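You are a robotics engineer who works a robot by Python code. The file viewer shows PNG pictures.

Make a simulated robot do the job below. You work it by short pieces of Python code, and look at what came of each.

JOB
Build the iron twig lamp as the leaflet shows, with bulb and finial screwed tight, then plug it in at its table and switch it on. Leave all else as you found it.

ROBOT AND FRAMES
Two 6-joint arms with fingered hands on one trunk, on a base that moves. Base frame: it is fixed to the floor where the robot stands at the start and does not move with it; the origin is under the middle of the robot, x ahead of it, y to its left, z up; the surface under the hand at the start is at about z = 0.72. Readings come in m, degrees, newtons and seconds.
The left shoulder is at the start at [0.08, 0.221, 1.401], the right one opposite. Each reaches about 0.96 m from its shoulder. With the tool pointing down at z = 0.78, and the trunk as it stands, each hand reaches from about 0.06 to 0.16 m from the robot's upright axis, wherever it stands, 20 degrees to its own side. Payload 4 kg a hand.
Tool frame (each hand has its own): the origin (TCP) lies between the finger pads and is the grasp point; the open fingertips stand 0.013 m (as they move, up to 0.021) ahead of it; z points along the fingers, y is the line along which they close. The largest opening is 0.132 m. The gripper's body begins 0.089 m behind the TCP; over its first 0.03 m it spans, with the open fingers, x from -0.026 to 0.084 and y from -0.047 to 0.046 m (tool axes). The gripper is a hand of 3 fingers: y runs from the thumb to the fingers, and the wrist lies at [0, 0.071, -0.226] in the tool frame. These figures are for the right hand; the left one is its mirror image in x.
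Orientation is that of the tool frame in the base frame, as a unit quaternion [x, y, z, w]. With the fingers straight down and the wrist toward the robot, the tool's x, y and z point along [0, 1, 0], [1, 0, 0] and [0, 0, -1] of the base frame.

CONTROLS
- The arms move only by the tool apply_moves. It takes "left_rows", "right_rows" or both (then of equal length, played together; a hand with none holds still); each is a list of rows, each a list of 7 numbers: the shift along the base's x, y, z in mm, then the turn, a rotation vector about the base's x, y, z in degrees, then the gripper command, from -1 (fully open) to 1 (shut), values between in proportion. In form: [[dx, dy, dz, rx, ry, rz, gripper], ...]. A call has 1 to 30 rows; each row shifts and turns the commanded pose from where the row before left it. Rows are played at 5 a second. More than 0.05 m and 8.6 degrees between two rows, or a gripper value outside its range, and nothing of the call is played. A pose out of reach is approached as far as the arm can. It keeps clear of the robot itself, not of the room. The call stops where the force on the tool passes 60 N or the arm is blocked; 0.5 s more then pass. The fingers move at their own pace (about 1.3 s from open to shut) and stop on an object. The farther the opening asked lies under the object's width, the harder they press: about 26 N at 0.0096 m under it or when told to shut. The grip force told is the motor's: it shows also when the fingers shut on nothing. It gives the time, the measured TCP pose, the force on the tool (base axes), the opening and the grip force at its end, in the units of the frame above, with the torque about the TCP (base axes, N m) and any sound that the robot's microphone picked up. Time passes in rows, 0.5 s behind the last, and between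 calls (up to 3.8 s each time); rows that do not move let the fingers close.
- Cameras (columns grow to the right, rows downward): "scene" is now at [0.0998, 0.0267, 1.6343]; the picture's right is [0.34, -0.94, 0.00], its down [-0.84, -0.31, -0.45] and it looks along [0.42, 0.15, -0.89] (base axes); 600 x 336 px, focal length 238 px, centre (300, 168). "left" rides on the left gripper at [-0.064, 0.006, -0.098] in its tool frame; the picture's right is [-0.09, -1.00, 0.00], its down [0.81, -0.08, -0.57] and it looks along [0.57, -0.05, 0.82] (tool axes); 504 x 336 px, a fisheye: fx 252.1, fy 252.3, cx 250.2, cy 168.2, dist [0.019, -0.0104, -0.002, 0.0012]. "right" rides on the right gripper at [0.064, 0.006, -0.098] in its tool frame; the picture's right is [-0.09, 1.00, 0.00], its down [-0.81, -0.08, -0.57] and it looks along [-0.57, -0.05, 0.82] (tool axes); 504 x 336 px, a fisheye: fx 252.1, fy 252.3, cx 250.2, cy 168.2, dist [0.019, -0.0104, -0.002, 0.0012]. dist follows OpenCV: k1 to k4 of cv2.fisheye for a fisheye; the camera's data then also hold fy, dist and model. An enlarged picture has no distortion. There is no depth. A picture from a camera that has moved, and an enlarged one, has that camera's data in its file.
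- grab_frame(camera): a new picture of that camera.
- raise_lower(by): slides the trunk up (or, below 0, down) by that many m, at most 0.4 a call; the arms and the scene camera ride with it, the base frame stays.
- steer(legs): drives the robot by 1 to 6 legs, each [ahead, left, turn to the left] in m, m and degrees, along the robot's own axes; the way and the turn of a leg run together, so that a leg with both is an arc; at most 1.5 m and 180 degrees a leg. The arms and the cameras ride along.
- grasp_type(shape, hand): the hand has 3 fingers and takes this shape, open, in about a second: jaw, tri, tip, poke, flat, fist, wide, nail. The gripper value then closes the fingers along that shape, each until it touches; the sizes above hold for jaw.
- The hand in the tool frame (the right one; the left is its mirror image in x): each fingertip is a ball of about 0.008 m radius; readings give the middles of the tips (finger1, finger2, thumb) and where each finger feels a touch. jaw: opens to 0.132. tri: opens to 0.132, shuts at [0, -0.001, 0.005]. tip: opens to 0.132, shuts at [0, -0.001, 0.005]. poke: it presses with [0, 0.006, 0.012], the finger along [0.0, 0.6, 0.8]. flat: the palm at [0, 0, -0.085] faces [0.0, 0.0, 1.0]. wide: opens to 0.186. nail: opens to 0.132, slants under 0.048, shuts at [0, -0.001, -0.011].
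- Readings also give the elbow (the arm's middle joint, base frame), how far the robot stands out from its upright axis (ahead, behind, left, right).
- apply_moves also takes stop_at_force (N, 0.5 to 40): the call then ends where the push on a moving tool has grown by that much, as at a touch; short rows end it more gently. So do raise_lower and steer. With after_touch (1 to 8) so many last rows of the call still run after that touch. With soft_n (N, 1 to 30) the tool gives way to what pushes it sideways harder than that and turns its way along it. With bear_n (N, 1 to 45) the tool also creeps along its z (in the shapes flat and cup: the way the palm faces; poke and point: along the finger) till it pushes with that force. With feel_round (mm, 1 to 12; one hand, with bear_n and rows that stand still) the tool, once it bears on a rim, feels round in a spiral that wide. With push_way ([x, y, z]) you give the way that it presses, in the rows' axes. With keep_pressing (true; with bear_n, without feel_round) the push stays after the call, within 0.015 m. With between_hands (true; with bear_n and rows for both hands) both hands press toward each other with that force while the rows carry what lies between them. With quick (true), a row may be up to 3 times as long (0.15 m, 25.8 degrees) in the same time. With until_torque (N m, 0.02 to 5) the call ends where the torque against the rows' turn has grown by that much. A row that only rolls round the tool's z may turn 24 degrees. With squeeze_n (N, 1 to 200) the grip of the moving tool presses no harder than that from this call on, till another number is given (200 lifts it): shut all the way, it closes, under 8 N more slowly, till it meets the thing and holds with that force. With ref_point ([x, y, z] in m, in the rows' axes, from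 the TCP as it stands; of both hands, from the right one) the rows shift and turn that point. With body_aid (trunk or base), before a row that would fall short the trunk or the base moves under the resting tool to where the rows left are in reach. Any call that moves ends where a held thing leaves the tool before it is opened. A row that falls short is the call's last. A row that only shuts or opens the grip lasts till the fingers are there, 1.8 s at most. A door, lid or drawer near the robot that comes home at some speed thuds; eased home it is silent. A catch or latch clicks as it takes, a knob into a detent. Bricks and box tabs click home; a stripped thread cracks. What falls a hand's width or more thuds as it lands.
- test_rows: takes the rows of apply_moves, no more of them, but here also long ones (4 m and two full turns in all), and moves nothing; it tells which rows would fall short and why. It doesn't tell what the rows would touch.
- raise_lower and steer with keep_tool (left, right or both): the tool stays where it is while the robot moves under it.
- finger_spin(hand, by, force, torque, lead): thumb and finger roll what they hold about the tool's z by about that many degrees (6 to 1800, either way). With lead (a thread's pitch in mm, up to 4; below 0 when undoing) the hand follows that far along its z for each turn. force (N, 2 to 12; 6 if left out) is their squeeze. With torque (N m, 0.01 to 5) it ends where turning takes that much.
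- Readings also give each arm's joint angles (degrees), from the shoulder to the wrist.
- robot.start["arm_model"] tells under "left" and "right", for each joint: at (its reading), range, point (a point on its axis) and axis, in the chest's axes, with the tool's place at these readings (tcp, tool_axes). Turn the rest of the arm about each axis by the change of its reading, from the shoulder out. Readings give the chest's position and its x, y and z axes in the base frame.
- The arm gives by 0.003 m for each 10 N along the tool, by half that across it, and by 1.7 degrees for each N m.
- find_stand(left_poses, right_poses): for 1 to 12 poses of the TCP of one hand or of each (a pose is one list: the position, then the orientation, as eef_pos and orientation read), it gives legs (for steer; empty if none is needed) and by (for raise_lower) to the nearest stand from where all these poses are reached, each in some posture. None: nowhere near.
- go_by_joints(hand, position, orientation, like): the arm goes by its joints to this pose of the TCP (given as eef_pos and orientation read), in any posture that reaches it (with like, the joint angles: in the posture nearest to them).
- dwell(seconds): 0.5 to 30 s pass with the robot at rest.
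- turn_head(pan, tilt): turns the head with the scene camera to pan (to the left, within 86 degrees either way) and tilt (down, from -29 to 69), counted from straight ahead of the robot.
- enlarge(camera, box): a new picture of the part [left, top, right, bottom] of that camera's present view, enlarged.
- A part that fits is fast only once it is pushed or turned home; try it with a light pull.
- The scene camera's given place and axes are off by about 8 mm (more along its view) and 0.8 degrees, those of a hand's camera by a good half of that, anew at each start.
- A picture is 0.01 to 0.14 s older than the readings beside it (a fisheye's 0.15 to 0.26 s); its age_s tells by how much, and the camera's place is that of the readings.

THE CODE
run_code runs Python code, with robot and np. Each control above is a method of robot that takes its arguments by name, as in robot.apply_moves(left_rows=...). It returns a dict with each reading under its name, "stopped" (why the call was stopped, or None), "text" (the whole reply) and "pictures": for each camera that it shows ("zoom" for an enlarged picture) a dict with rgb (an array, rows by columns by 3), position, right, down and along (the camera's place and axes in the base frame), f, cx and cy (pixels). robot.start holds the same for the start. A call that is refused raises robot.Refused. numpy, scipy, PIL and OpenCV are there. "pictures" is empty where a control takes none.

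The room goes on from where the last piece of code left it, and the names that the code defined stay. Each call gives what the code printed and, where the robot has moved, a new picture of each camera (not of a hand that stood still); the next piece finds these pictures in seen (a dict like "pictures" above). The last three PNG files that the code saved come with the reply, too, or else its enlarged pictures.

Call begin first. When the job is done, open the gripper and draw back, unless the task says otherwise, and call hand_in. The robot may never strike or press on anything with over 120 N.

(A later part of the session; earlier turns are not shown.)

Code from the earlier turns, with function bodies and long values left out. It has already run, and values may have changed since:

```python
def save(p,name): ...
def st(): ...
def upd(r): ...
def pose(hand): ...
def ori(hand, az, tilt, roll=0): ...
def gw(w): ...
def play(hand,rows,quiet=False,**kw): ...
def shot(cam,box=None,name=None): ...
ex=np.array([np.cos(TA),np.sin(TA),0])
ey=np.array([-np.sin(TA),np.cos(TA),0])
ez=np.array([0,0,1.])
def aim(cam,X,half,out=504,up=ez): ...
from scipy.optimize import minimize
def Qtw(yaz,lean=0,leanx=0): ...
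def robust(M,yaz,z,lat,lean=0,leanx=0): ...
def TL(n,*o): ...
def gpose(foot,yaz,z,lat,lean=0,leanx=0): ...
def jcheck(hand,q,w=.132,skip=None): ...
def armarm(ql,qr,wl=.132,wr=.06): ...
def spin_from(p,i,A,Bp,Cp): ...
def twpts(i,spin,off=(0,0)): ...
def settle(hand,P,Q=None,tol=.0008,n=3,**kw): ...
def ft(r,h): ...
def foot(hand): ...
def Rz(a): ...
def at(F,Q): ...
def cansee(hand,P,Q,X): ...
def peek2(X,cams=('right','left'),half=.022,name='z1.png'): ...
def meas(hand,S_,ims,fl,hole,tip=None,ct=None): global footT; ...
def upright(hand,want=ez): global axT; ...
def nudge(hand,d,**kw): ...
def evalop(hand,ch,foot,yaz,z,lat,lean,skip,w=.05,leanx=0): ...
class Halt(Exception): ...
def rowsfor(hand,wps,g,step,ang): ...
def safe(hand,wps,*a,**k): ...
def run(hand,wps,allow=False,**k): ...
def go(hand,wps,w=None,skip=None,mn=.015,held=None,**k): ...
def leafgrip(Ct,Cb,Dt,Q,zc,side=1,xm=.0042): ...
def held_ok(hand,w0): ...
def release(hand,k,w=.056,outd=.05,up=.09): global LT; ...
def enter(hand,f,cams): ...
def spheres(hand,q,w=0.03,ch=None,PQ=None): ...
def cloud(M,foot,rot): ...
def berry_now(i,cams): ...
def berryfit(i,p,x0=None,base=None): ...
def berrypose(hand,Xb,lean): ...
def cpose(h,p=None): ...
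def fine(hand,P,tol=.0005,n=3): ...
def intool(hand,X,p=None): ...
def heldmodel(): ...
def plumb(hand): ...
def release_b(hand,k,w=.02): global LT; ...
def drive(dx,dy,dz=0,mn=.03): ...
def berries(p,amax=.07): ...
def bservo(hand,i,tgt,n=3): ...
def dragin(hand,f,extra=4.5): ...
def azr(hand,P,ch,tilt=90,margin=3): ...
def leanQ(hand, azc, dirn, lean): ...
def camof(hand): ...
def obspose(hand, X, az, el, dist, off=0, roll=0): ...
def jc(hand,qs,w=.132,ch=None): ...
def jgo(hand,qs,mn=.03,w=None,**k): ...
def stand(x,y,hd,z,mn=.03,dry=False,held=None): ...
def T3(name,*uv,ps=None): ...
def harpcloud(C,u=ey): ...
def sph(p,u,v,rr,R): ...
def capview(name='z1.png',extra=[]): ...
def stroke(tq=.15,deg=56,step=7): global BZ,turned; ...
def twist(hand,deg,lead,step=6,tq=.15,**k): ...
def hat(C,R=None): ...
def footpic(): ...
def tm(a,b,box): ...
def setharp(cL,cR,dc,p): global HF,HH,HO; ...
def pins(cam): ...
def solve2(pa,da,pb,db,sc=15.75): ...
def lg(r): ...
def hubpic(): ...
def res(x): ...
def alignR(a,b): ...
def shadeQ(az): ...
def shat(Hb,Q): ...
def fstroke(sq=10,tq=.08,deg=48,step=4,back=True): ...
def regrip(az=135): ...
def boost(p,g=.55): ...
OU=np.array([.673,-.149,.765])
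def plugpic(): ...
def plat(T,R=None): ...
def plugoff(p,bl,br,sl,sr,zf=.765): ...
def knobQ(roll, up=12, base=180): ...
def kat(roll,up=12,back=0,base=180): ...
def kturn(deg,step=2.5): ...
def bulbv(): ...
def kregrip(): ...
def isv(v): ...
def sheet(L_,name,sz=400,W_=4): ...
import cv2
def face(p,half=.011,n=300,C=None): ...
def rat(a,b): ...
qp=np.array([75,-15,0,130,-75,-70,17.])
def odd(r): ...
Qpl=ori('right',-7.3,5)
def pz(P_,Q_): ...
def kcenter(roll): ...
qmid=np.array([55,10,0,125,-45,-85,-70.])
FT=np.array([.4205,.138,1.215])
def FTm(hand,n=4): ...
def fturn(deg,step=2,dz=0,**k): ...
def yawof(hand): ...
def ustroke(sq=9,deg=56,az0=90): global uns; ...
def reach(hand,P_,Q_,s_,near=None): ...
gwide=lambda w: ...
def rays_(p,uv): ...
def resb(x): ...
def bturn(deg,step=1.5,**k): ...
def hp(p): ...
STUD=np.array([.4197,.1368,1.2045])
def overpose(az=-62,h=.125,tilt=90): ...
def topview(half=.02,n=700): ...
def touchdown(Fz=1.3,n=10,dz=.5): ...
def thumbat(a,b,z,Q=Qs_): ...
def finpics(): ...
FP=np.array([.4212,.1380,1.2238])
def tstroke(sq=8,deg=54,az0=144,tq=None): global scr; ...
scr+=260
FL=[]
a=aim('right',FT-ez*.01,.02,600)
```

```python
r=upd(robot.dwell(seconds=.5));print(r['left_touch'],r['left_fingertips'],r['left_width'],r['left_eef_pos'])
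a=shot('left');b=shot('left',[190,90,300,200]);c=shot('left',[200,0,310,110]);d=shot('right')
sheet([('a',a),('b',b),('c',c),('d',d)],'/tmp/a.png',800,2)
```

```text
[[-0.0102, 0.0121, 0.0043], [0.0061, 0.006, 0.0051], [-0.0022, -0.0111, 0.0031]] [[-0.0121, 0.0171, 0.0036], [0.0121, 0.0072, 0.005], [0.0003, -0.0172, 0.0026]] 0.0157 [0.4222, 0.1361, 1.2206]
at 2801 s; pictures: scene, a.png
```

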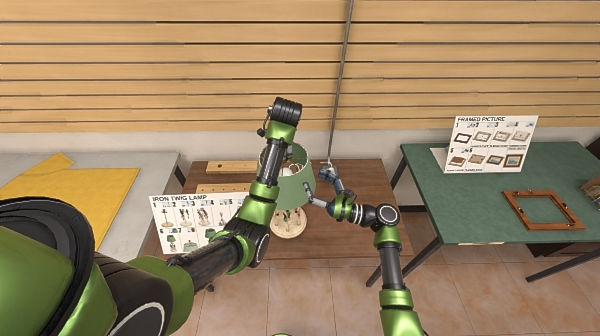

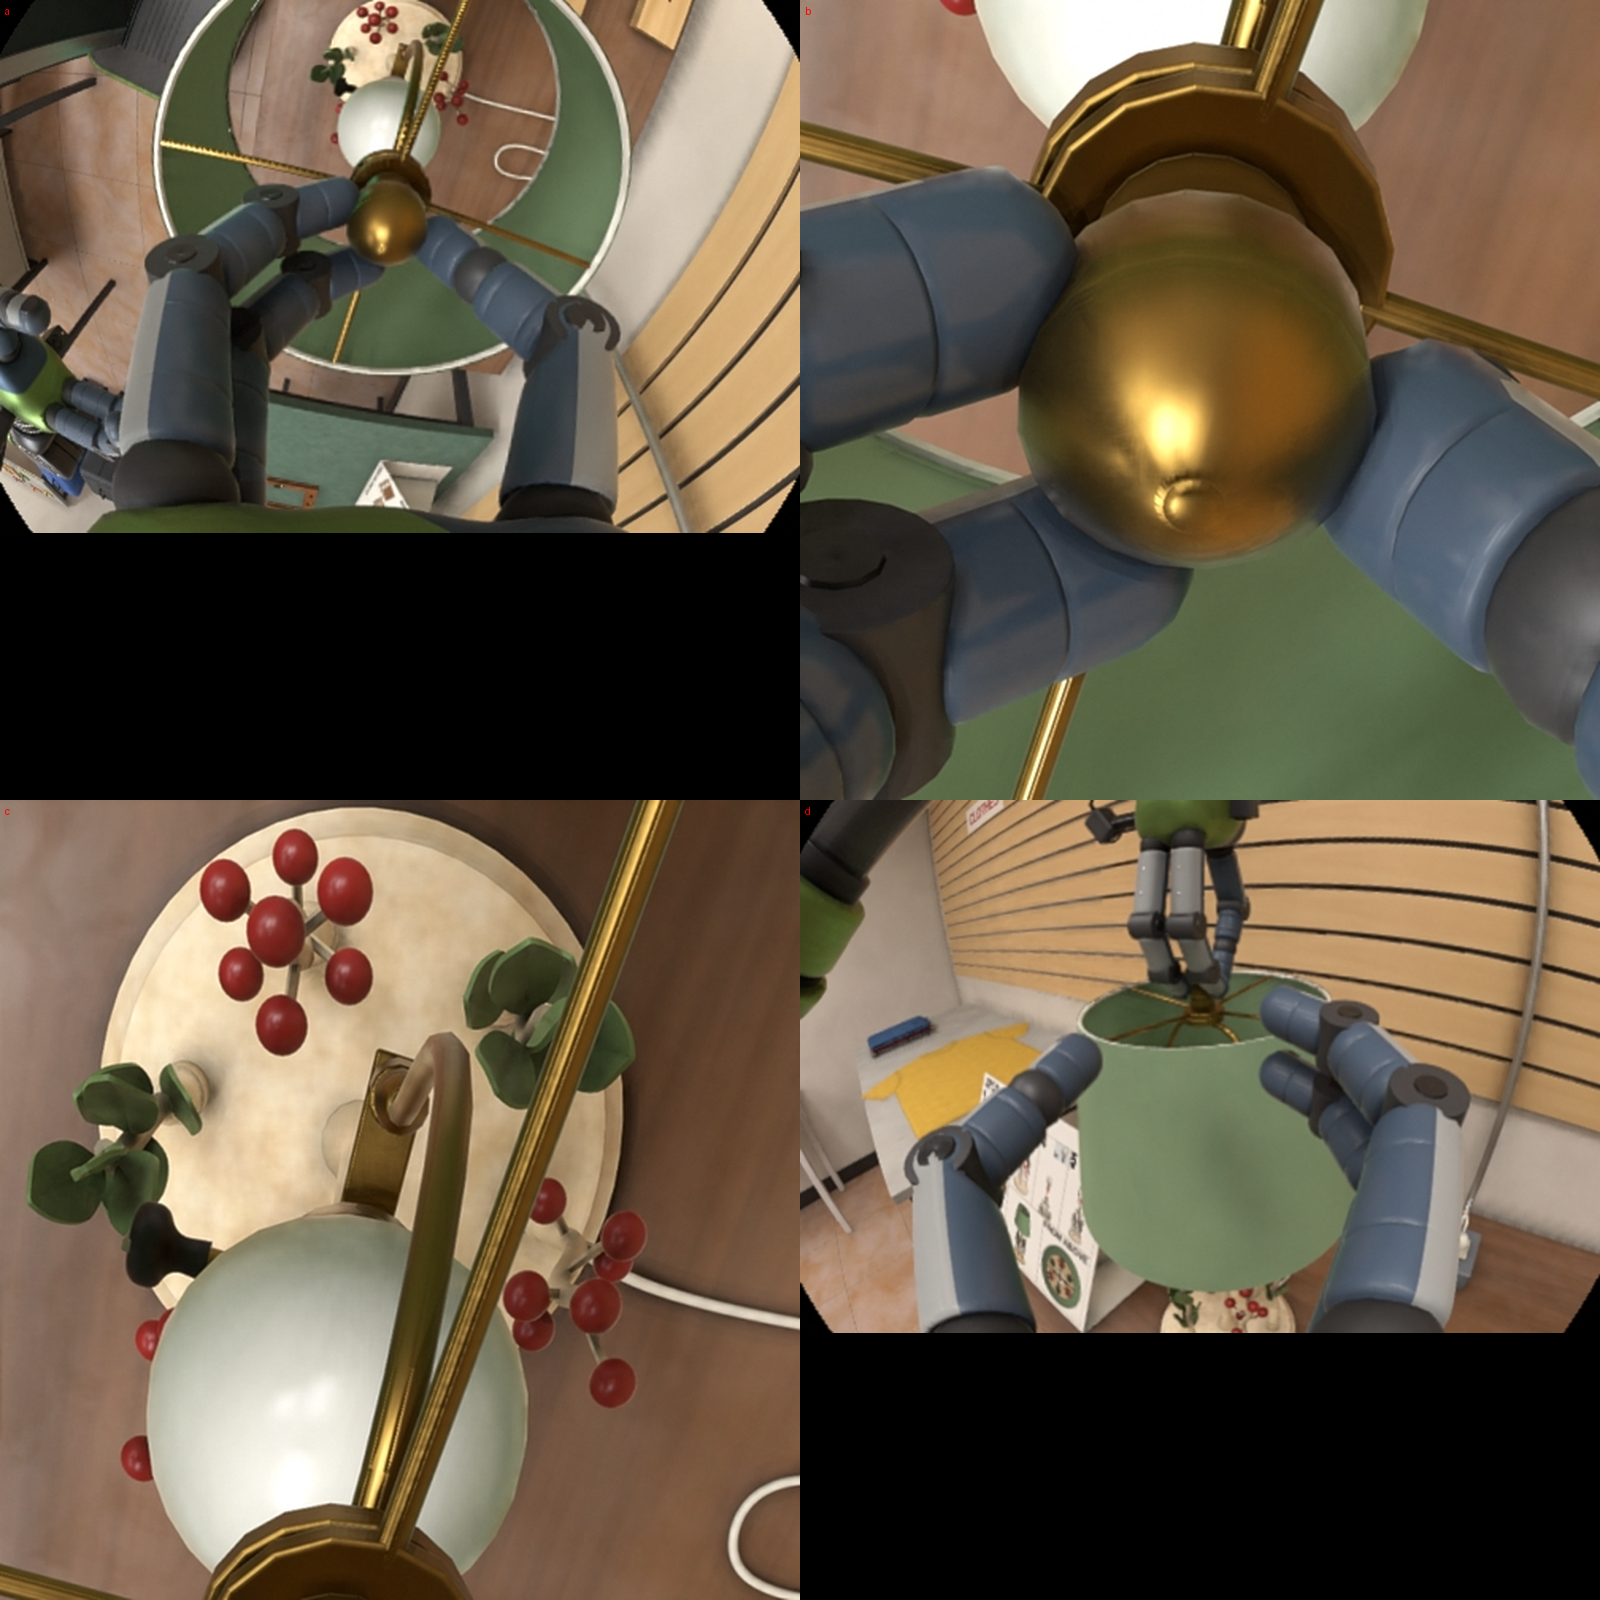

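```python
FP=np.array([.4212,.1378,1.2210])
r=tstroke(sq=14,deg=0,az0=120)
r=play('left',[[0,0,0,0,0,0,1]]*3,quiet=True);print(r['left_fingertips'],FTm('left',3))
A0=shot('left',[190,90,300,200])
for i in range(7):
    r=fturn(2,1);odd(r);F_,T_=FTm('left',3)
    print(round(yawof('left'),1),r['left_torque'][2],F_,T_,np.round(np.array(st()['left_fingertips'])[:,1],4))
    if T_[2]<-.15 or r['stopped']: break
A1=shot('left',[190,90,300,200])
sheet([('a',A0),('b',A1)],'/tmp/a.png',700,2)
```

```text
! ['heard: snap']
l P [0.4213 0.1376 1.2203] F [0.4, -1.5, 0.4] T [-0.02, 0.0, -0.01] w 0.0187 g 9.5 q [-5, 33, 0, 91, -34, -99, -133]
heard snap
[[-0.0114, 0.0168, 0.0037], [0.0116, 0.0132, 0.0056], [-0.0003, -0.0185, 0.0029]] (array([ 0.32, -0.43, -0.03]), array([-0.01 , -0.007, -0.017]))
-148.4 -0.03 [ 1.66  0.23 -0.11] [-0.013 -0.003 -0.037] [ 0.0155  0.0127 -0.0185]
   ! ['heard: pop']
-146.6 -0.08 [-0.07  0.18 -0.3 ] [-0.023  0.    -0.053] [ 0.0173  0.0122 -0.0185]
-144.8 -0.07 [-0.02 -0.19 -0.13] [-0.033  0.033 -0.097] [ 0.0173  0.0122 -0.0185]
-142.7 -0.15 [-0.06 -0.16  0.29] [-0.02   0.013 -0.117] [ 0.0155  0.0122 -0.0185]
-140.6 -0.14 [-0.18 -0.02 -0.13] [-0.033  0.017 -0.097] [ 0.0155  0.0122 -0.0185]
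-138.4 -0.08 [ 0.21  0.06 -0.15] [-0.01  -0.003 -0.093] [ 0.0155  0.0122 -0.0185]
-136.7 -0.07 [ 0.16 -0.12 -0.09] [-0.027  0.01  -0.077] [ 0.0155  0.0122 -0.0185]
at 2825 s; pictures: scene, left, a.png
```

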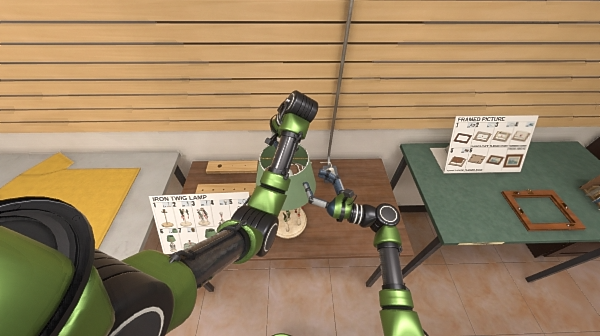

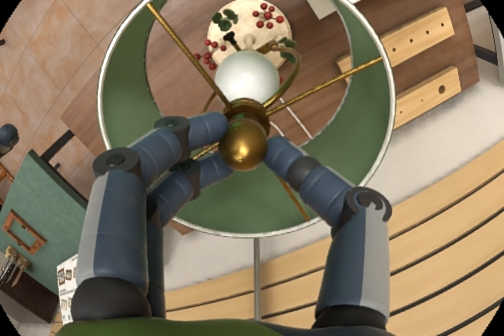

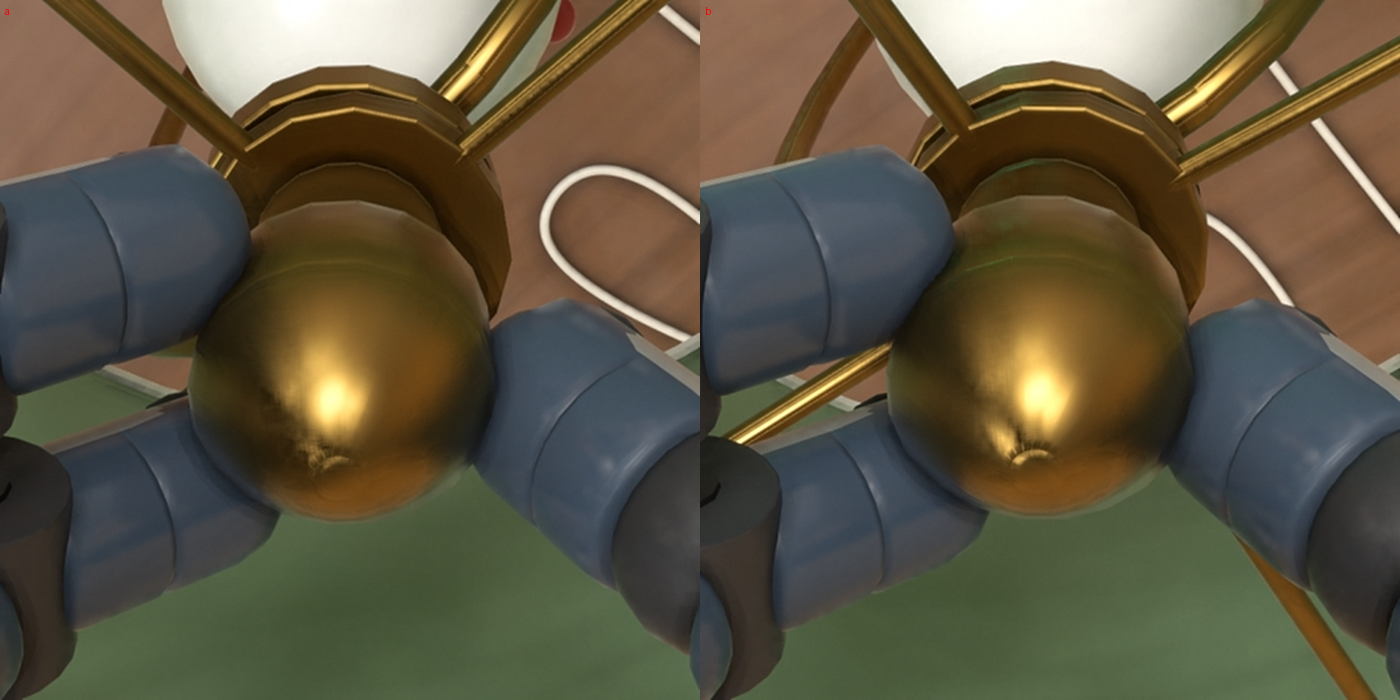

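```python
FS=[(yawof('left'),0,shot('left',[212,96,274,158]))]
for i in range(11):
    r=fturn(-3,1.5);odd(r);F_,T_=FTm('left',3)
    FS.append((yawof('left'),T_[2],shot('left',[212,96,274,158])))
    print(round(yawof('left'),1),r['left_torque'][2],F_,T_,np.round(np.array(st()['left_fingertips'])[:,1],4))
    if T_[2]>.3 or r['stopped']: break
def ring(p,z,half=.017,n=440):
    g=np.linspace(-half,half,n);U,V=np.meshgrid(g,g);C=np.array([STUD[0],STUD[1],z])+np.array([-.004,.006,0])
    X=C+U[...,None]*(-ey)+V[...,None]*(-ex)
    d=X-p['position'];zc=d@p['along']
    u=p['cx']+p['f']*(d@p['right'])/zc;v=p['cy']+p['f']*(d@p['down'])/zc
    return boost({'rgb':cv2.remap(p['rgb'],u.astype('f4'),v.astype('f4'),cv2.INTER_CUBIC)},.7)
sheet([(f'{y:.0f} {t:.2f}',ring(p,1.205)) for y,t,p in FS],'/tmp/a.png',440,4)
```

```text
-139.4 -0.01 [-0.11  0.16  0.03] [ 0.007 -0.003 -0.003] [ 0.0158  0.0122 -0.0176]
-142.2 0.08 [-0.    0.01 -0.15] [-0.01  -0.017  0.053] [ 0.0153  0.0122 -0.0176]
-144.9 0.17 [ 0.24 -0.32 -0.09] [-0.01  -0.013  0.13 ] [ 0.0165  0.0109 -0.0176]
-148.2 0.17 [ 0.29 -0.06  0.13] [-0.027 -0.013  0.133] [ 0.0165  0.0109 -0.0176]
-151.3 0.14 [ 0.13 -0.36 -0.08] [-0.007  0.     0.123] [ 0.0173  0.0109 -0.0176]
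-153.9 0.11 [-0.22 -0.1  -0.07] [-0.     0.007  0.117] [ 0.0173  0.0109 -0.0176]
-157.2 0.18 [0.02 0.05 0.03] [-0.023  0.03   0.15 ] [ 0.0167  0.0109 -0.0162]
-160.0 0.14 [-0.1  -0.07 -0.1 ] [-0.033  0.017  0.103] [ 0.0176  0.0109 -0.0162]
-163.0 0.12 [ 0.01 -0.26 -0.36] [-0.01   0.003  0.103] [ 0.0174  0.0109 -0.0162]
-166.0 0.18 [-0.19 -0.08  0.04] [0.007 0.007 0.137] [ 0.0174  0.0097 -0.0162]
-169.0 0.14 [ 0.17 -0.02  0.16] [-0.027  0.013  0.173] [ 0.0174  0.0103 -0.0162]
at 2850 s; pictures: scene, left, a.png
```

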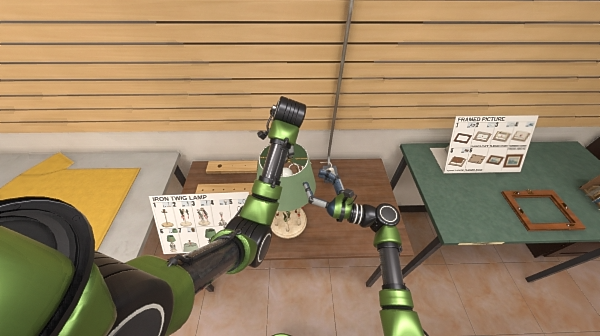

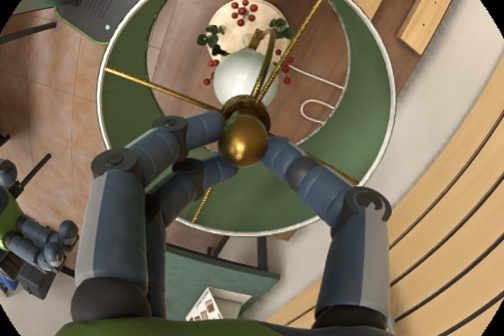

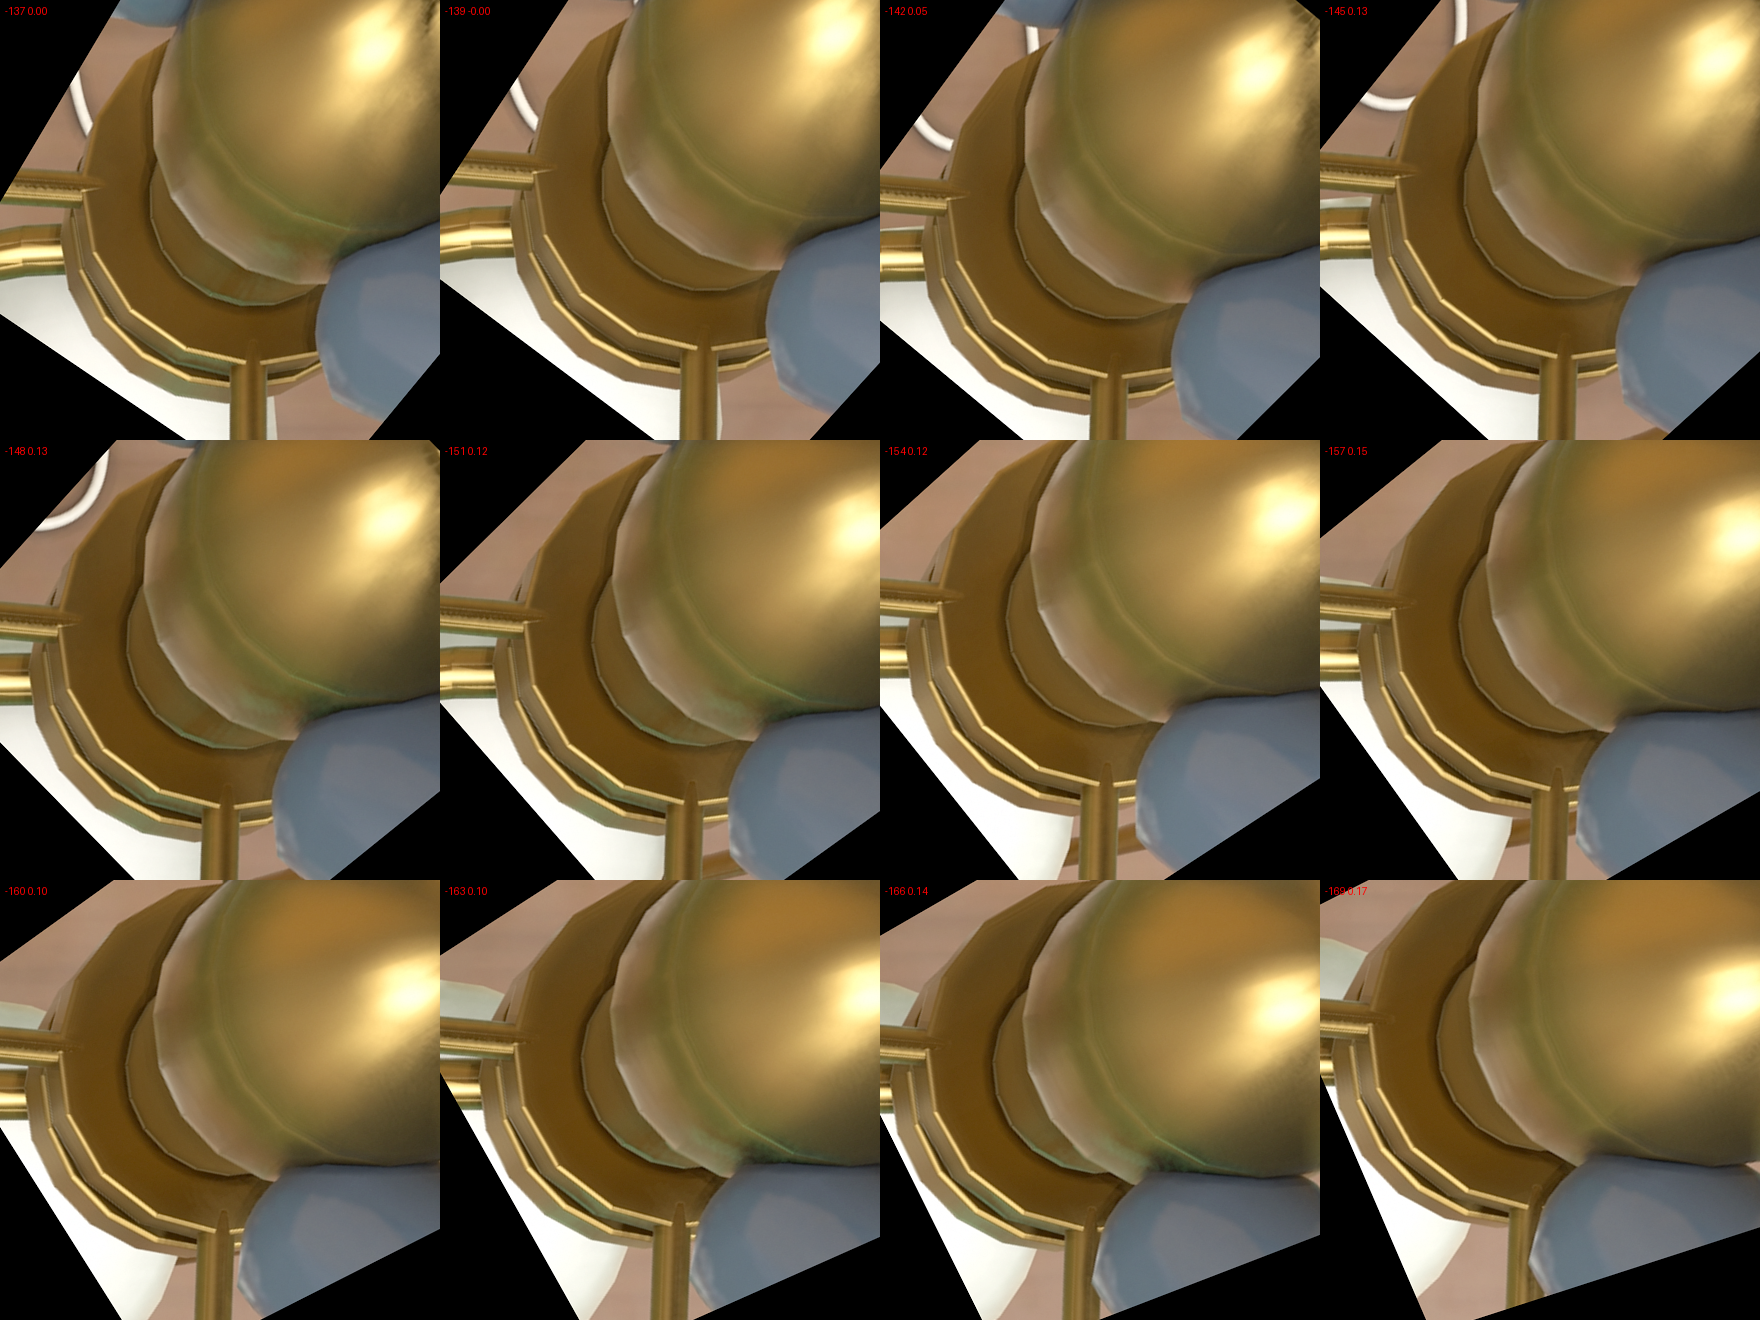

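```python
from scipy.ndimage import map_coordinates,gaussian_filter
def samp(p,X,g):
    d=X-p['position'];zc=d@p['along']
    return map_coordinates(g,[p['cy']+p['f']*(d@p['down'])/zc,p['cx']+p['f']*(d@p['right'])/zc],order=1,mode='nearest')
def polyfit_(p,z,R,span,N=16,mode='ridge',c0=None,dc=.003):
    g=gaussian_filter(p['rgb'].astype(float).mean(2),1.0)
    v=p['position'][:2]-STUD[:2];a0=np.arctan2(v[1],v[0]);th=a0+np.radians(np.linspace(-span,span,120))
    u=np.c_[np.cos(th),np.sin(th),0*th]
    def score(c,R,ph):
        r=R*np.cos(np.pi/N)/np.cos((th-ph)%(2*np.pi/N)-np.pi/N);C=np.array([c[0],c[1],z])
        f=lambda d:samp(p,C+u*(r+d)[:,None],g)
        return (2*f(0)-f(.00025)-f(-.00025)).mean() if mode=='ridge' else (f(-.00015)-f(.00015)).mean()
    best=(-1e9,)
    c0=STUD[:2] if c0 is None else c0
    e1=v/np.linalg.norm(v);e2=np.array([-e1[1],e1[0]])
    cand=sorted([(score(c0+e1*a+e2*b,R,0)+score(c0+e1*a+e2*b,R,np.pi/N),a,b) for a in np.arange(-dc,dc,.00015) for b in np.arange(-dc,dc,.0003)],reverse=True)[:2]
    for _,a,b in cand:
        for ph in np.arange(4)*np.pi/N/2:
            o=minimize(lambda x:-score(x[:2]/1000,x[3]/1000,x[2]/10),[*(c0+e1*a+e2*b)*1000,ph*10,R*1000],method='Nelder-Mead',options=dict(initial_simplex=np.array([*(c0+e1*a+e2*b)*1000,ph*10,R*1000])+np.vstack([np.zeros(4),np.eye(4)*[.15,.15,.6,.1]]),xatol=.005,fatol=.005))
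            if -o.fun>best[0]: best=(-o.fun,o.x)
    s,x=best;return round(s,1),x[:2]/1000,round(np.degrees(x[2]/10)%(360/N),1),round(x[3],2)
out=[]
for y,t,p in FS:
    hb=polyfit_(p,1.195,.015,38)
    cl=polyfit_(p,1.195,.0088,42,c0=hb[1],dc=.0018)
    out.append((y,t,hb,cl));print(round(y,1),round(t,2),'hub',hb[0],hb[2],hb[3],'collar',cl[0],cl[2],cl[3],((cl[1]-hb[1])*1000).round(1))
```

```text
-136.7 0 hub 150.3 13.6 14.29 collar 36.3 15.4 8.53 [-0.8  0.3]
-139.4 -0.0 hub 113.5 2.7 13.69 collar 3.5 10.1 9.64 [ 1.4 -1.6]
-142.2 0.05 hub 143.7 12.2 14.47 collar 30.0 16.1 8.83 [-0.7  0.2]
-144.9 0.13 hub 145.3 12.0 14.7 collar 29.9 13.8 8.91 [-0.8  0.2]
-148.2 0.13 hub 140.8 11.9 14.75 collar 35.8 13.1 8.67 [-0.9  0.5]
-151.3 0.12 hub 144.1 11.7 14.64 collar 36.5 8.9 8.71 [-0.9  0.4]
-153.9 0.12 hub 147.3 11.6 14.69 collar 32.2 5.5 8.93 [-0.8  0.2]
-157.2 0.15 hub 133.3 11.4 14.52 collar 31.4 3.0 8.83 [-0.8  0.2]
-160.0 0.1 hub 133.2 11.2 14.44 collar 32.1 4.0 8.52 [-0.9  0.4]
-163.0 0.1 hub 128.0 11.2 14.28 collar 39.2 5.7 8.4 [-0.8  0.4]
-166.0 0.14 hub 123.9 11.3 14.36 collar 38.7 4.8 8.35 [-0.9  0.5]
-169.0 0.17 hub 117.5 10.9 14.76 collar 31.6 4.7 8.51 [-1.   0.7]
at 2850 s; pictures: none, as the robot has not moved
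```

```python
r=play('left',[[0,0,0,0,0,0,gw(.032)]]*6);odd(r)
r=upd(robot.dwell(seconds=1));odd(r)
a=aim('right',FT-ez*.005,.03,600);b=aim('left',FT-ez*.005,.03,600)
sheet([('r',a),('l',b)],'/tmp/a.png',600,2)
```

```text
l P [0.4217 0.1373 1.2203] F [-0.1, -0.2, -0.3] T [-0.02, -0.02, 0.01] w 0.0332 g 0.0 q [-4, 31, 0, 95, -24, -92, -149]
at 2853 s; pictures: scene, left, a.png
```

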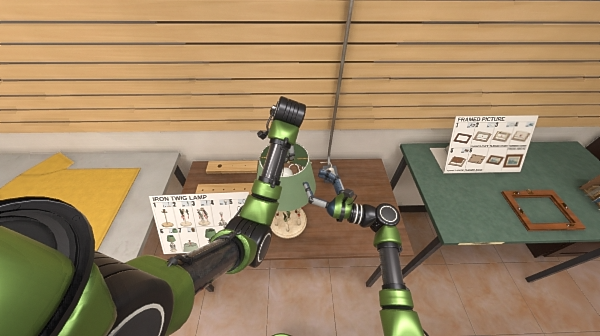

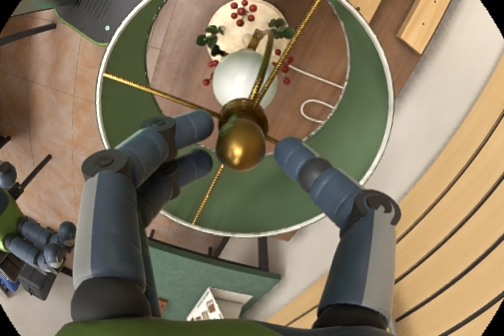

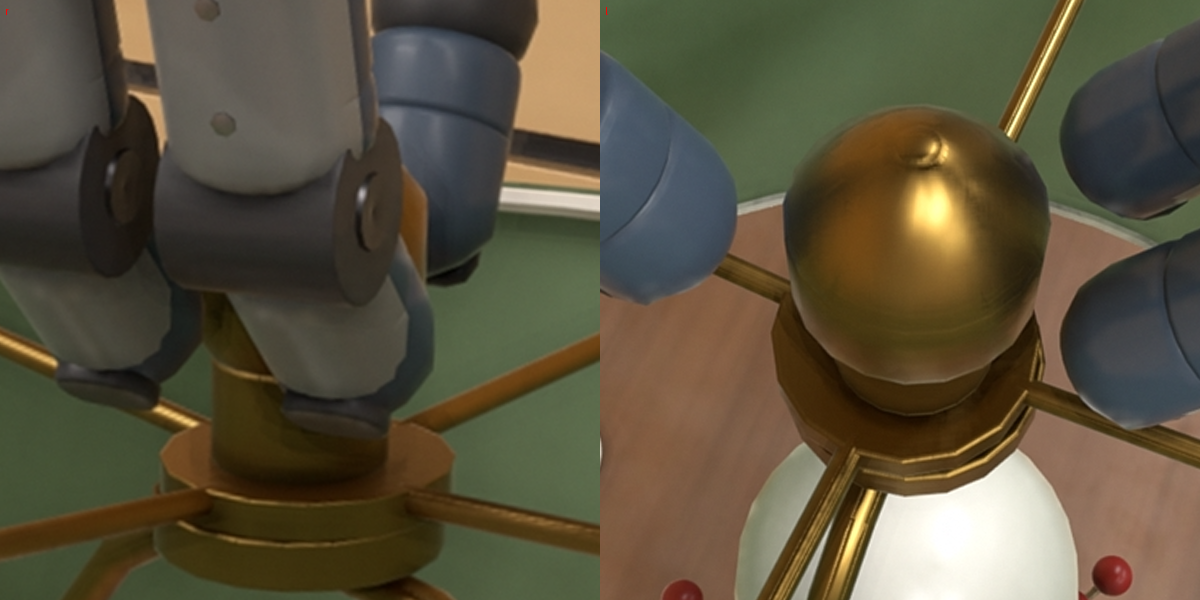

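```python
FP=np.array([.4212,.1378,1.2215])
r=tstroke(sq=7,deg=0,az0=125)
for i in range(8):
    if 'snap' in r['text']: break
    r=play('left',[[0,0,-.5,0,0,0,1]]+[[0,0,0,0,0,0,1]]*2);odd(r)
    if r['left_mean force'][2]>5: break
```

```text
! ['heard: snap']
l P [0.4208 0.1373 1.221 ] F [0.2, 0.3, -0.1] T [-0.03, 0.02, -0.02] w 0.0186 g 4.6 q [-6, 34, 0, 89, -36, -102, -129]
l P [0.4207 0.1373 1.221 ] F [1.0, -0.3, -0.6] T [-0.02, 0.0, 0.02] w 0.018 g 5.1 q [-6, 34, 0, 89, -36, -102, -129]
l P [0.4208 0.1372 1.2207] F [0.2, 1.5, 1.9] T [0.0, 0.04, 0.03] w 0.018 g 5.1 q [-6, 34, 0, 89, -36, -102, -129]
l P [0.4204 0.137  1.2205] F [2.0, 0.5, 1.5] T [-0.05, 0.02, -0.02] w 0.0177 g 6.6 q [-6, 34, 0, 89, -36, -102, -129]
l P [0.421  0.1364 1.221 ] F [0.4, 0.0, 1.9] T [0.01, -0.01, -0.05] w 0.0178 g 6.9 q [-6, 34, 0, 89, -36, -102, -129]
l P [0.4212 0.1365 1.2207] F [0.5, -1.9, 4.1] T [-0.01, 0.01, 0.01] w 0.0177 g 7.4 q [-6, 34, 0, 89, -36, -101, -129]
l P [0.4212 0.1366 1.2207] F [-1.9, -0.5, 3.6] T [-0.02, -0.01, 0.01] w 0.0177 g 6.9 q [-6, 34, 0, 89, -36, -101, -129]
l P [0.4212 0.1366 1.2207] F [0.4, -0.6, 3.5] T [-0.02, 0.01, 0.0] w 0.0177 g 7.2 q [-6, 34, 0, 89, -36, -101, -129]
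l P [0.4226 0.1351 1.2209] F [1.0, 0.6, 5.4] T [0.03, 0.03, -0.01] w 0.0177 g 7.3 q [-6, 34, 0, 89, -36, -101, -129]
at 2864 s; pictures: scene, left
```

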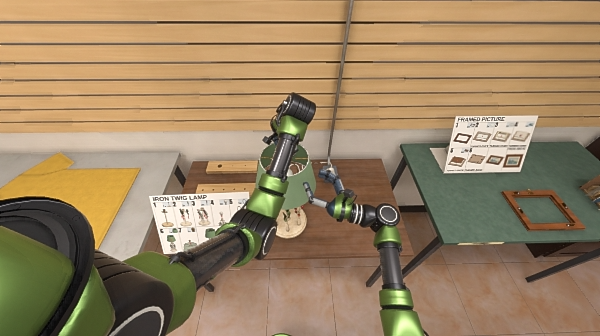

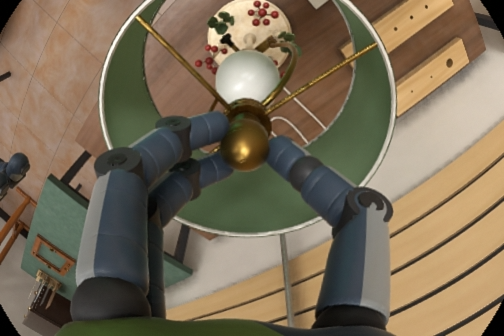

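```python
r=play('left',[[0,0,0,0,0,0,gw(.036)]]*6);odd(r)
r=play('left',[[0,0,2,0,0,0,gw(.036)]]*4+[[0,0,6,0,0,0,gw(.036)]]*7,stop_at_force=2.5);odd(r)
a=aim('right',FT-ez*.003,.03,600);save(a,'/tmp/a.png')
r=go('left',[(np.array([.42,.25,1.29]),ori('left',125,90)),(np.array([.38,.36,1.33]),ori('left',125,90))],w=.036,skip=[],mn=.012); odd(r)
r=go('right',[(np.array([.22,-.08,1.235]),ori('right',20,-8))],w=.056,skip=[],mn=.015); odd(r)
r=jgo('left',[qmid,qp]); odd(r)
r=jgo('right',[np.array([25,-6,0,101,89,-78,6.])]); odd(r)
```

```text
l P [0.4229 0.1348 1.2211] F [0.0, -0.2, 0.3] T [0.03, 0.0, 0.0] w 0.0358 g 0.1 q [-6, 34, 0, 89, -36, -101, -129]
l P [0.4206 0.1364 1.2675] F [0.7, 0.0, 0.4] T [0.0, 0.02, 0.04] w 0.0358 g 0.0 q [-6, 38, 0, 92, -37, -106, -133]
clear (0.024, 'lfin', 'tip', 0, 1, 9) arm-arm 0.091 end q [18, 32, 0, 117, -28, -114, -157] held 
l P [0.3809 0.3605 1.3297] F [0.0, -0.4, 1.1] T [-0.01, 0.0, 0.02] w 0.0358 g 0.1 q [18, 32, 0, 118, -29, -115, -158]
  err mm [ 0.9  0.5 -0.3] deg [ 0.15  0.05 -0.03]
clear (0.075, 'shade', 'tip', 0, 1, 12) arm-arm 0.199 end q [6, 1, 0, 95, 96, -90, 1] held 
r P [ 0.2198 -0.0794  1.2346] F [0.1, 0.0, -0.6] T [0.0, 0.01, -0.03] w 0.0495 g 0.1 q [6, 0, 0, 95, 96, -91, 1]
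  err mm [-0.2  0.6 -0.4] deg [-0.01  0.01  0.01]
min (0.166, 'shade', 'tip') 0 44 aa 0.242 end (0.413, 'shade', 'elbow')
l P [0.0185 0.8082 1.369 ] F [-0.2, -0.2, -0.1] T [-0.01, 0.04, 0.02] w 0.0358 g 0.0 q [76, -15, 0, 130, -75, -69, 17]
  err mm [0.  0.3 0.4] deg [ 0.32  0.05 -0.06]
min (0.211, 'shade', 'tip') 0 5 aa 0.231 end (0.339, 'shade', 'fing')
r P [ 0.1525 -0.2624  1.1964] F [-0.7, -0.1, 0.4] T [-0.01, -0.03, -0.02] w 0.0495 g 0.1 q [26, -7, 0, 102, 89, -79, 6]
  err mm [-1.   1.6 -0.4] deg [ 0.06  0.03 -0.04]
at 2885 s; pictures: scene, right, left, a.png
```

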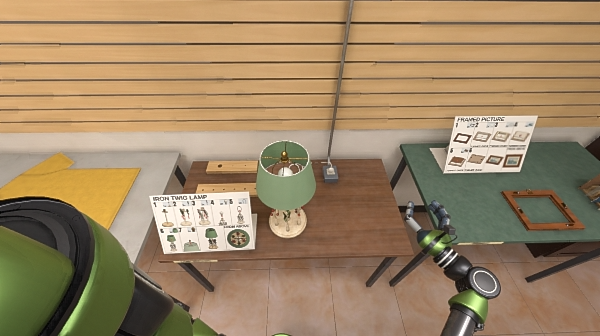

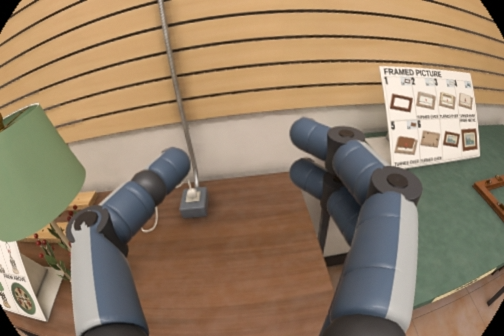

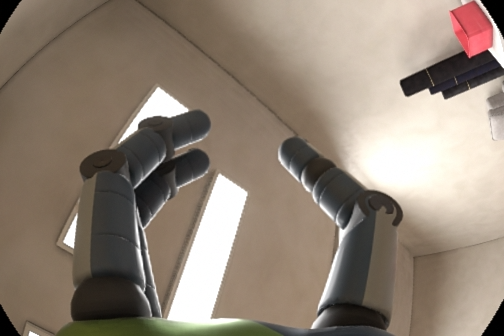

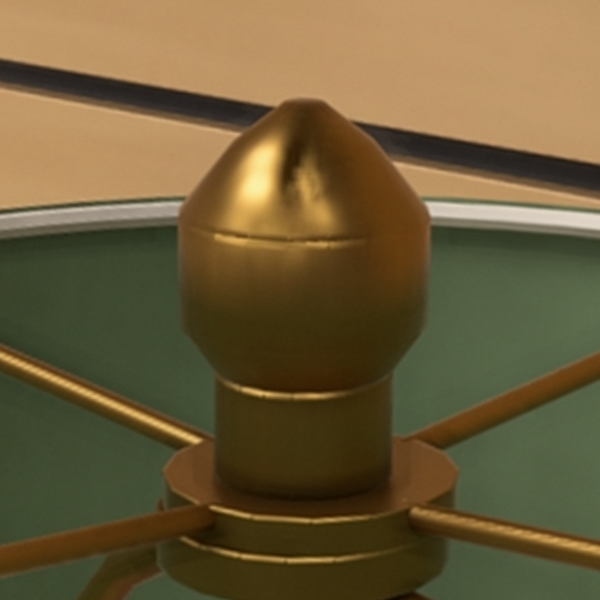

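```python
stand(-.27,0,0,1.581)
stand(-.05,0,0,1.35)
upd(robot.turn_head(pan=0,tilt=50))
Pp=np.array([.669,-.1480,.7855])
r=go('right',[(Pp-Qpl[:,2]*.07+ez*.035,Qpl),(Pp-Qpl[:,2]*.05+ez*.012,Qpl)],w=.05,skip=['plug'],mn=.008,stop_at_force=5); odd(r)
r=go('right',[(Pp+ez*.005,Qpl),(Pp,Qpl)],w=.05,skip=['plug','outlet'],mn=.004,stop_at_force=4); odd(r)
a=aim('right',OU+ez*.012,.028,600);save(a,'/tmp/a.png')
```

```text
stand clear (0.083, 'shade', 'tip', 'right', 10)
[-0.274, -0.0051, -0.2] [-0.2701, -0.0074, 1.5811]
l P [-0.2527  0.6597  1.3706] F [-0.1, -0.9, 0.6] T [-0.05, 0.0, 0.01] w 0.0358 g 0.0 q [76, -15, 0, 130, -75, -69, 17]
r P [ 0.3176 -0.2556  1.1971] F [0.0, -1.0, 0.6] T [0.01, -0.02, -0.01] w 0.0495 g 0.0 q [26, -7, 0, 102, 89, -78, 6]
stand clear (0.164, 'table', 'elbow', 'right', 27)
[-0.0499, 0.0005, -0.2] [-0.0484, 0.001, 1.3506]
l P [-0.0307  0.6675  1.1372] F [0.1, 0.8, -0.7] T [-0.02, 0.01, -0.01] w 0.0358 g 0.1 q [76, -15, 0, 130, -75, -69, 17]
r P [ 0.5389 -0.2494  0.9668] F [-0.9, 0.1, -0.1] T [-0.02, -0.05, 0.03] w 0.0495 g 0.1 q [26, -7, 0, 102, 89, -78, 6]
clear (0.013, 'outlet', 'tip', 1, 2, 2) arm-arm 0.228 end q [-6, 3, 0, 66, 119, -31, -32] held 
r P [ 0.6198 -0.1389  0.8015] F [-0.7, 0.3, 0.3] T [-0.01, -0.02, -0.01] w 0.0495 g 0.1 q [-6, 2, 0, 67, 120, -31, -32]
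  err mm [ 0.2  2.8 -0.4] deg [ 0.16 -0.14 -0.01]
clear (0.027, 'table', 'wrist', 1, 1, 1) arm-arm 0.234 end q [-5, 14, 0, 49, 126, -36, -41] held 
r P [ 0.6695 -0.15    0.7859] F [0.2, -0.7, 0.1] T [0.01, -0.01, 0.02] w 0.0495 g 0.0 q [-4, 13, 0, 51, 125, -36, -40]
  err mm [ 0.5 -2.   0.4] deg [ 0.16 -0.14 -0.01]
at 2909 s; pictures: scene, right, left, a.png
```

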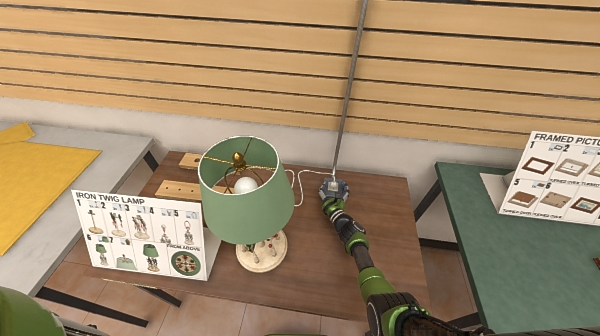

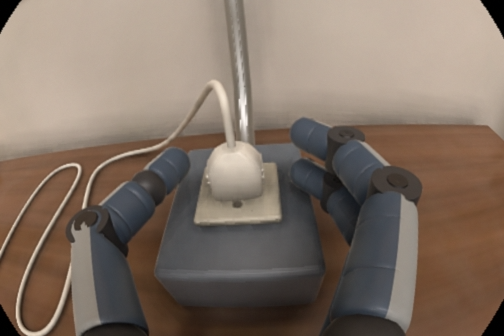

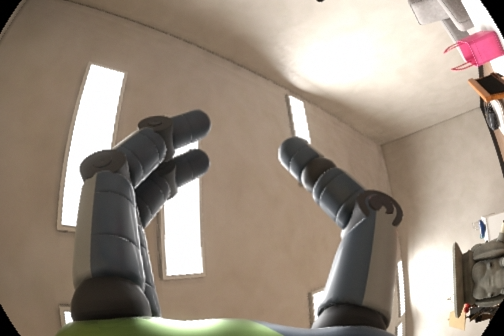

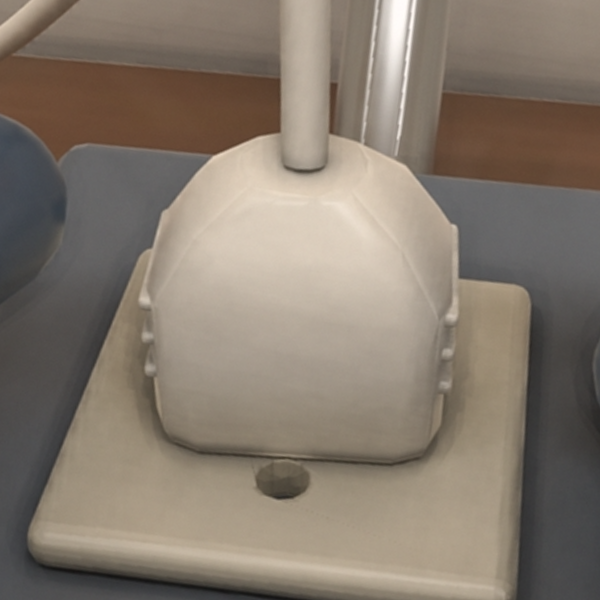

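```python
r=nudge('right',[-.3,2.5,0])
r=play('right',[[0,0,0,0,0,0,1]]*8,squeeze_n=26); odd(r)
for i in range(8):
    r=play('right',[[0,0,1,0,0,0,1]]*2); odd(r)
    if 'heard' in r['text'] or r['stopped'] or r['right_eef_pos'][2]>.792: break
d=(.7995-pose('right')[0][2])*1000
r=play('right',[[0,0,d/6,0,0,0,1]]*6+[[0,0,0,0,0,0,1]]*2,stop_at_force=6); odd(r)
r=upd(robot.dwell(seconds=4));odd(r)
a=aim('right',OU+ez*.014,.028,600);save(a,'/tmp/a.png')
```

```text
r P [ 0.67   -0.1468  0.7862] F [-0.2, -0.5, 0.5] T [0.01, 0.04, -0.02] w 0.0495 g 0.0 q [-5, 13, 0, 51, 125, -36, -40]
r P [ 0.6702 -0.1461  0.7872] F [2.3, 2.8, 2.3] T [0.03, 0.01, -0.03] w 0.0185 g 25.7 q [-5, 13, 0, 51, 125, -36, -40]
r P [ 0.6702 -0.1461  0.7876] F [3.6, 2.4, -1.6] T [0.02, 0.0, -0.01] w 0.0185 g 25.8 q [-5, 12, 0, 51, 125, -35, -39]
r P [ 0.6701 -0.1471  0.7878] F [5.9, 3.2, -4.5] T [0.03, 0.02, -0.03] w 0.0187 g 25.8 q [-5, 12, 0, 52, 124, -35, -39]
r P [ 0.6699 -0.1471  0.7882] F [8.1, 1.9, -9.3] T [0.02, 0.02, -0.03] w 0.0185 g 25.6 q [-5, 12, 0, 52, 124, -35, -38]
r P [ 0.6705 -0.1472  0.7881] F [6.8, 3.5, -11.2] T [0.09, 0.03, 0.03] w 0.0182 g 25.9 q [-5, 12, 0, 53, 124, -35, -37]
r P [ 0.6673 -0.1465  0.7947] F [-0.1, 0.5, -0.3] T [0.01, 0.06, 0.03] w 0.0187 g 25.3 q [-5, 11, 0, 54, 122, -34, -36]
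heard pop
   ! ['heard: pop']
r P [ 0.6688 -0.1469  0.7991] F [0.8, -0.2, 0.2] T [-0.03, -0.03, 0.02] w 0.0187 g 26.0 q [-5, 11, 0, 56, 121, -34, -35]
at 2922 s; pictures: scene, right, a.png
```

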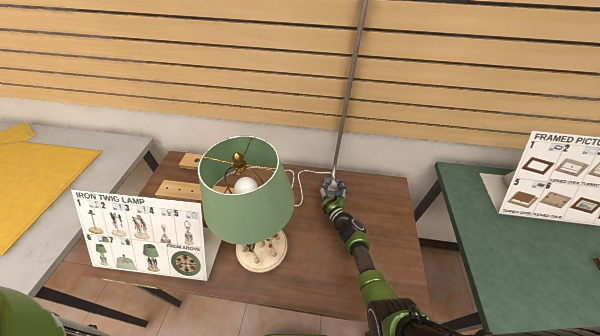

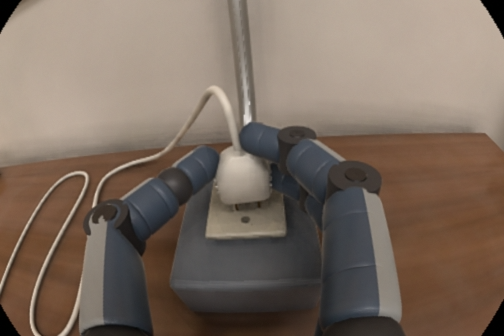

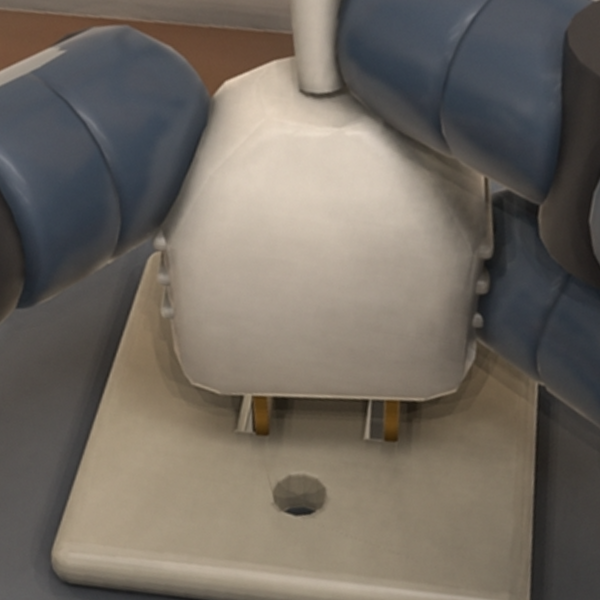

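```python
r=nudge('right',ey*1.6+ex*.5)
a=aim('right',OU+ez*.014,.028,600)
for i in range(14):
    r=play('right',[[0,0,-1,0,0,0,1]]*2); odd(r)
    if 'heard' in r['text'] or r['stopped'] or r['right_contact_force'][2]>22: break
b=aim('right',OU+ez*.012,.028,600)
sheet([('a',a),('b',b)],'/tmp/a.png',600,2)
```

```text
r P [ 0.669  -0.1446  0.8003] F [-0.4, 0.0, -0.6] T [-0.01, 0.01, -0.01] w 0.0187 g 25.6 q [-5, 11, 0, 56, 121, -34, -35]
r P [ 0.6693 -0.1454  0.7993] F [-0.2, 0.7, 0.0] T [0.01, -0.01, -0.01] w 0.0187 g 26.1 q [-5, 11, 0, 55, 122, -34, -35]
r P [ 0.6677 -0.1456  0.7962] F [0.1, 0.1, -0.8] T [0.01, 0.03, -0.03] w 0.0187 g 25.6 q [-5, 11, 0, 54, 122, -34, -36]
r P [ 0.6693 -0.1455  0.7941] F [-0.5, 0.0, 0.2] T [-0.01, -0.02, 0.05] w 0.0187 g 25.7 q [-5, 12, 0, 54, 123, -34, -37]
r P [ 0.6687 -0.145   0.7913] F [0.1, 0.6, 0.2] T [0.01, 0.02, 0.02] w 0.0187 g 25.7 q [-5, 12, 0, 53, 124, -35, -38]
r P [ 0.6699 -0.1457  0.7904] F [-1.2, -0.4, -0.7] T [-0.02, -0.01, 0.01] w 0.0187 g 25.8 q [-5, 12, 0, 52, 124, -35, -38]
r P [ 0.6688 -0.1445  0.7898] F [0.8, -0.5, -0.2] T [-0.01, 0.0, 0.0] w 0.0187 g 26.3 q [-5, 12, 0, 52, 125, -35, -39]
r P [ 0.6703 -0.1456  0.7882] F [2.1, -2.0, 1.8] T [0.09, 0.02, -0.02] w 0.0187 g 25.9 q [-5, 13, 0, 51, 125, -36, -40]
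heard snap
   ! ['heard: snap']
at 2928 s; pictures: scene, right, a.png
```

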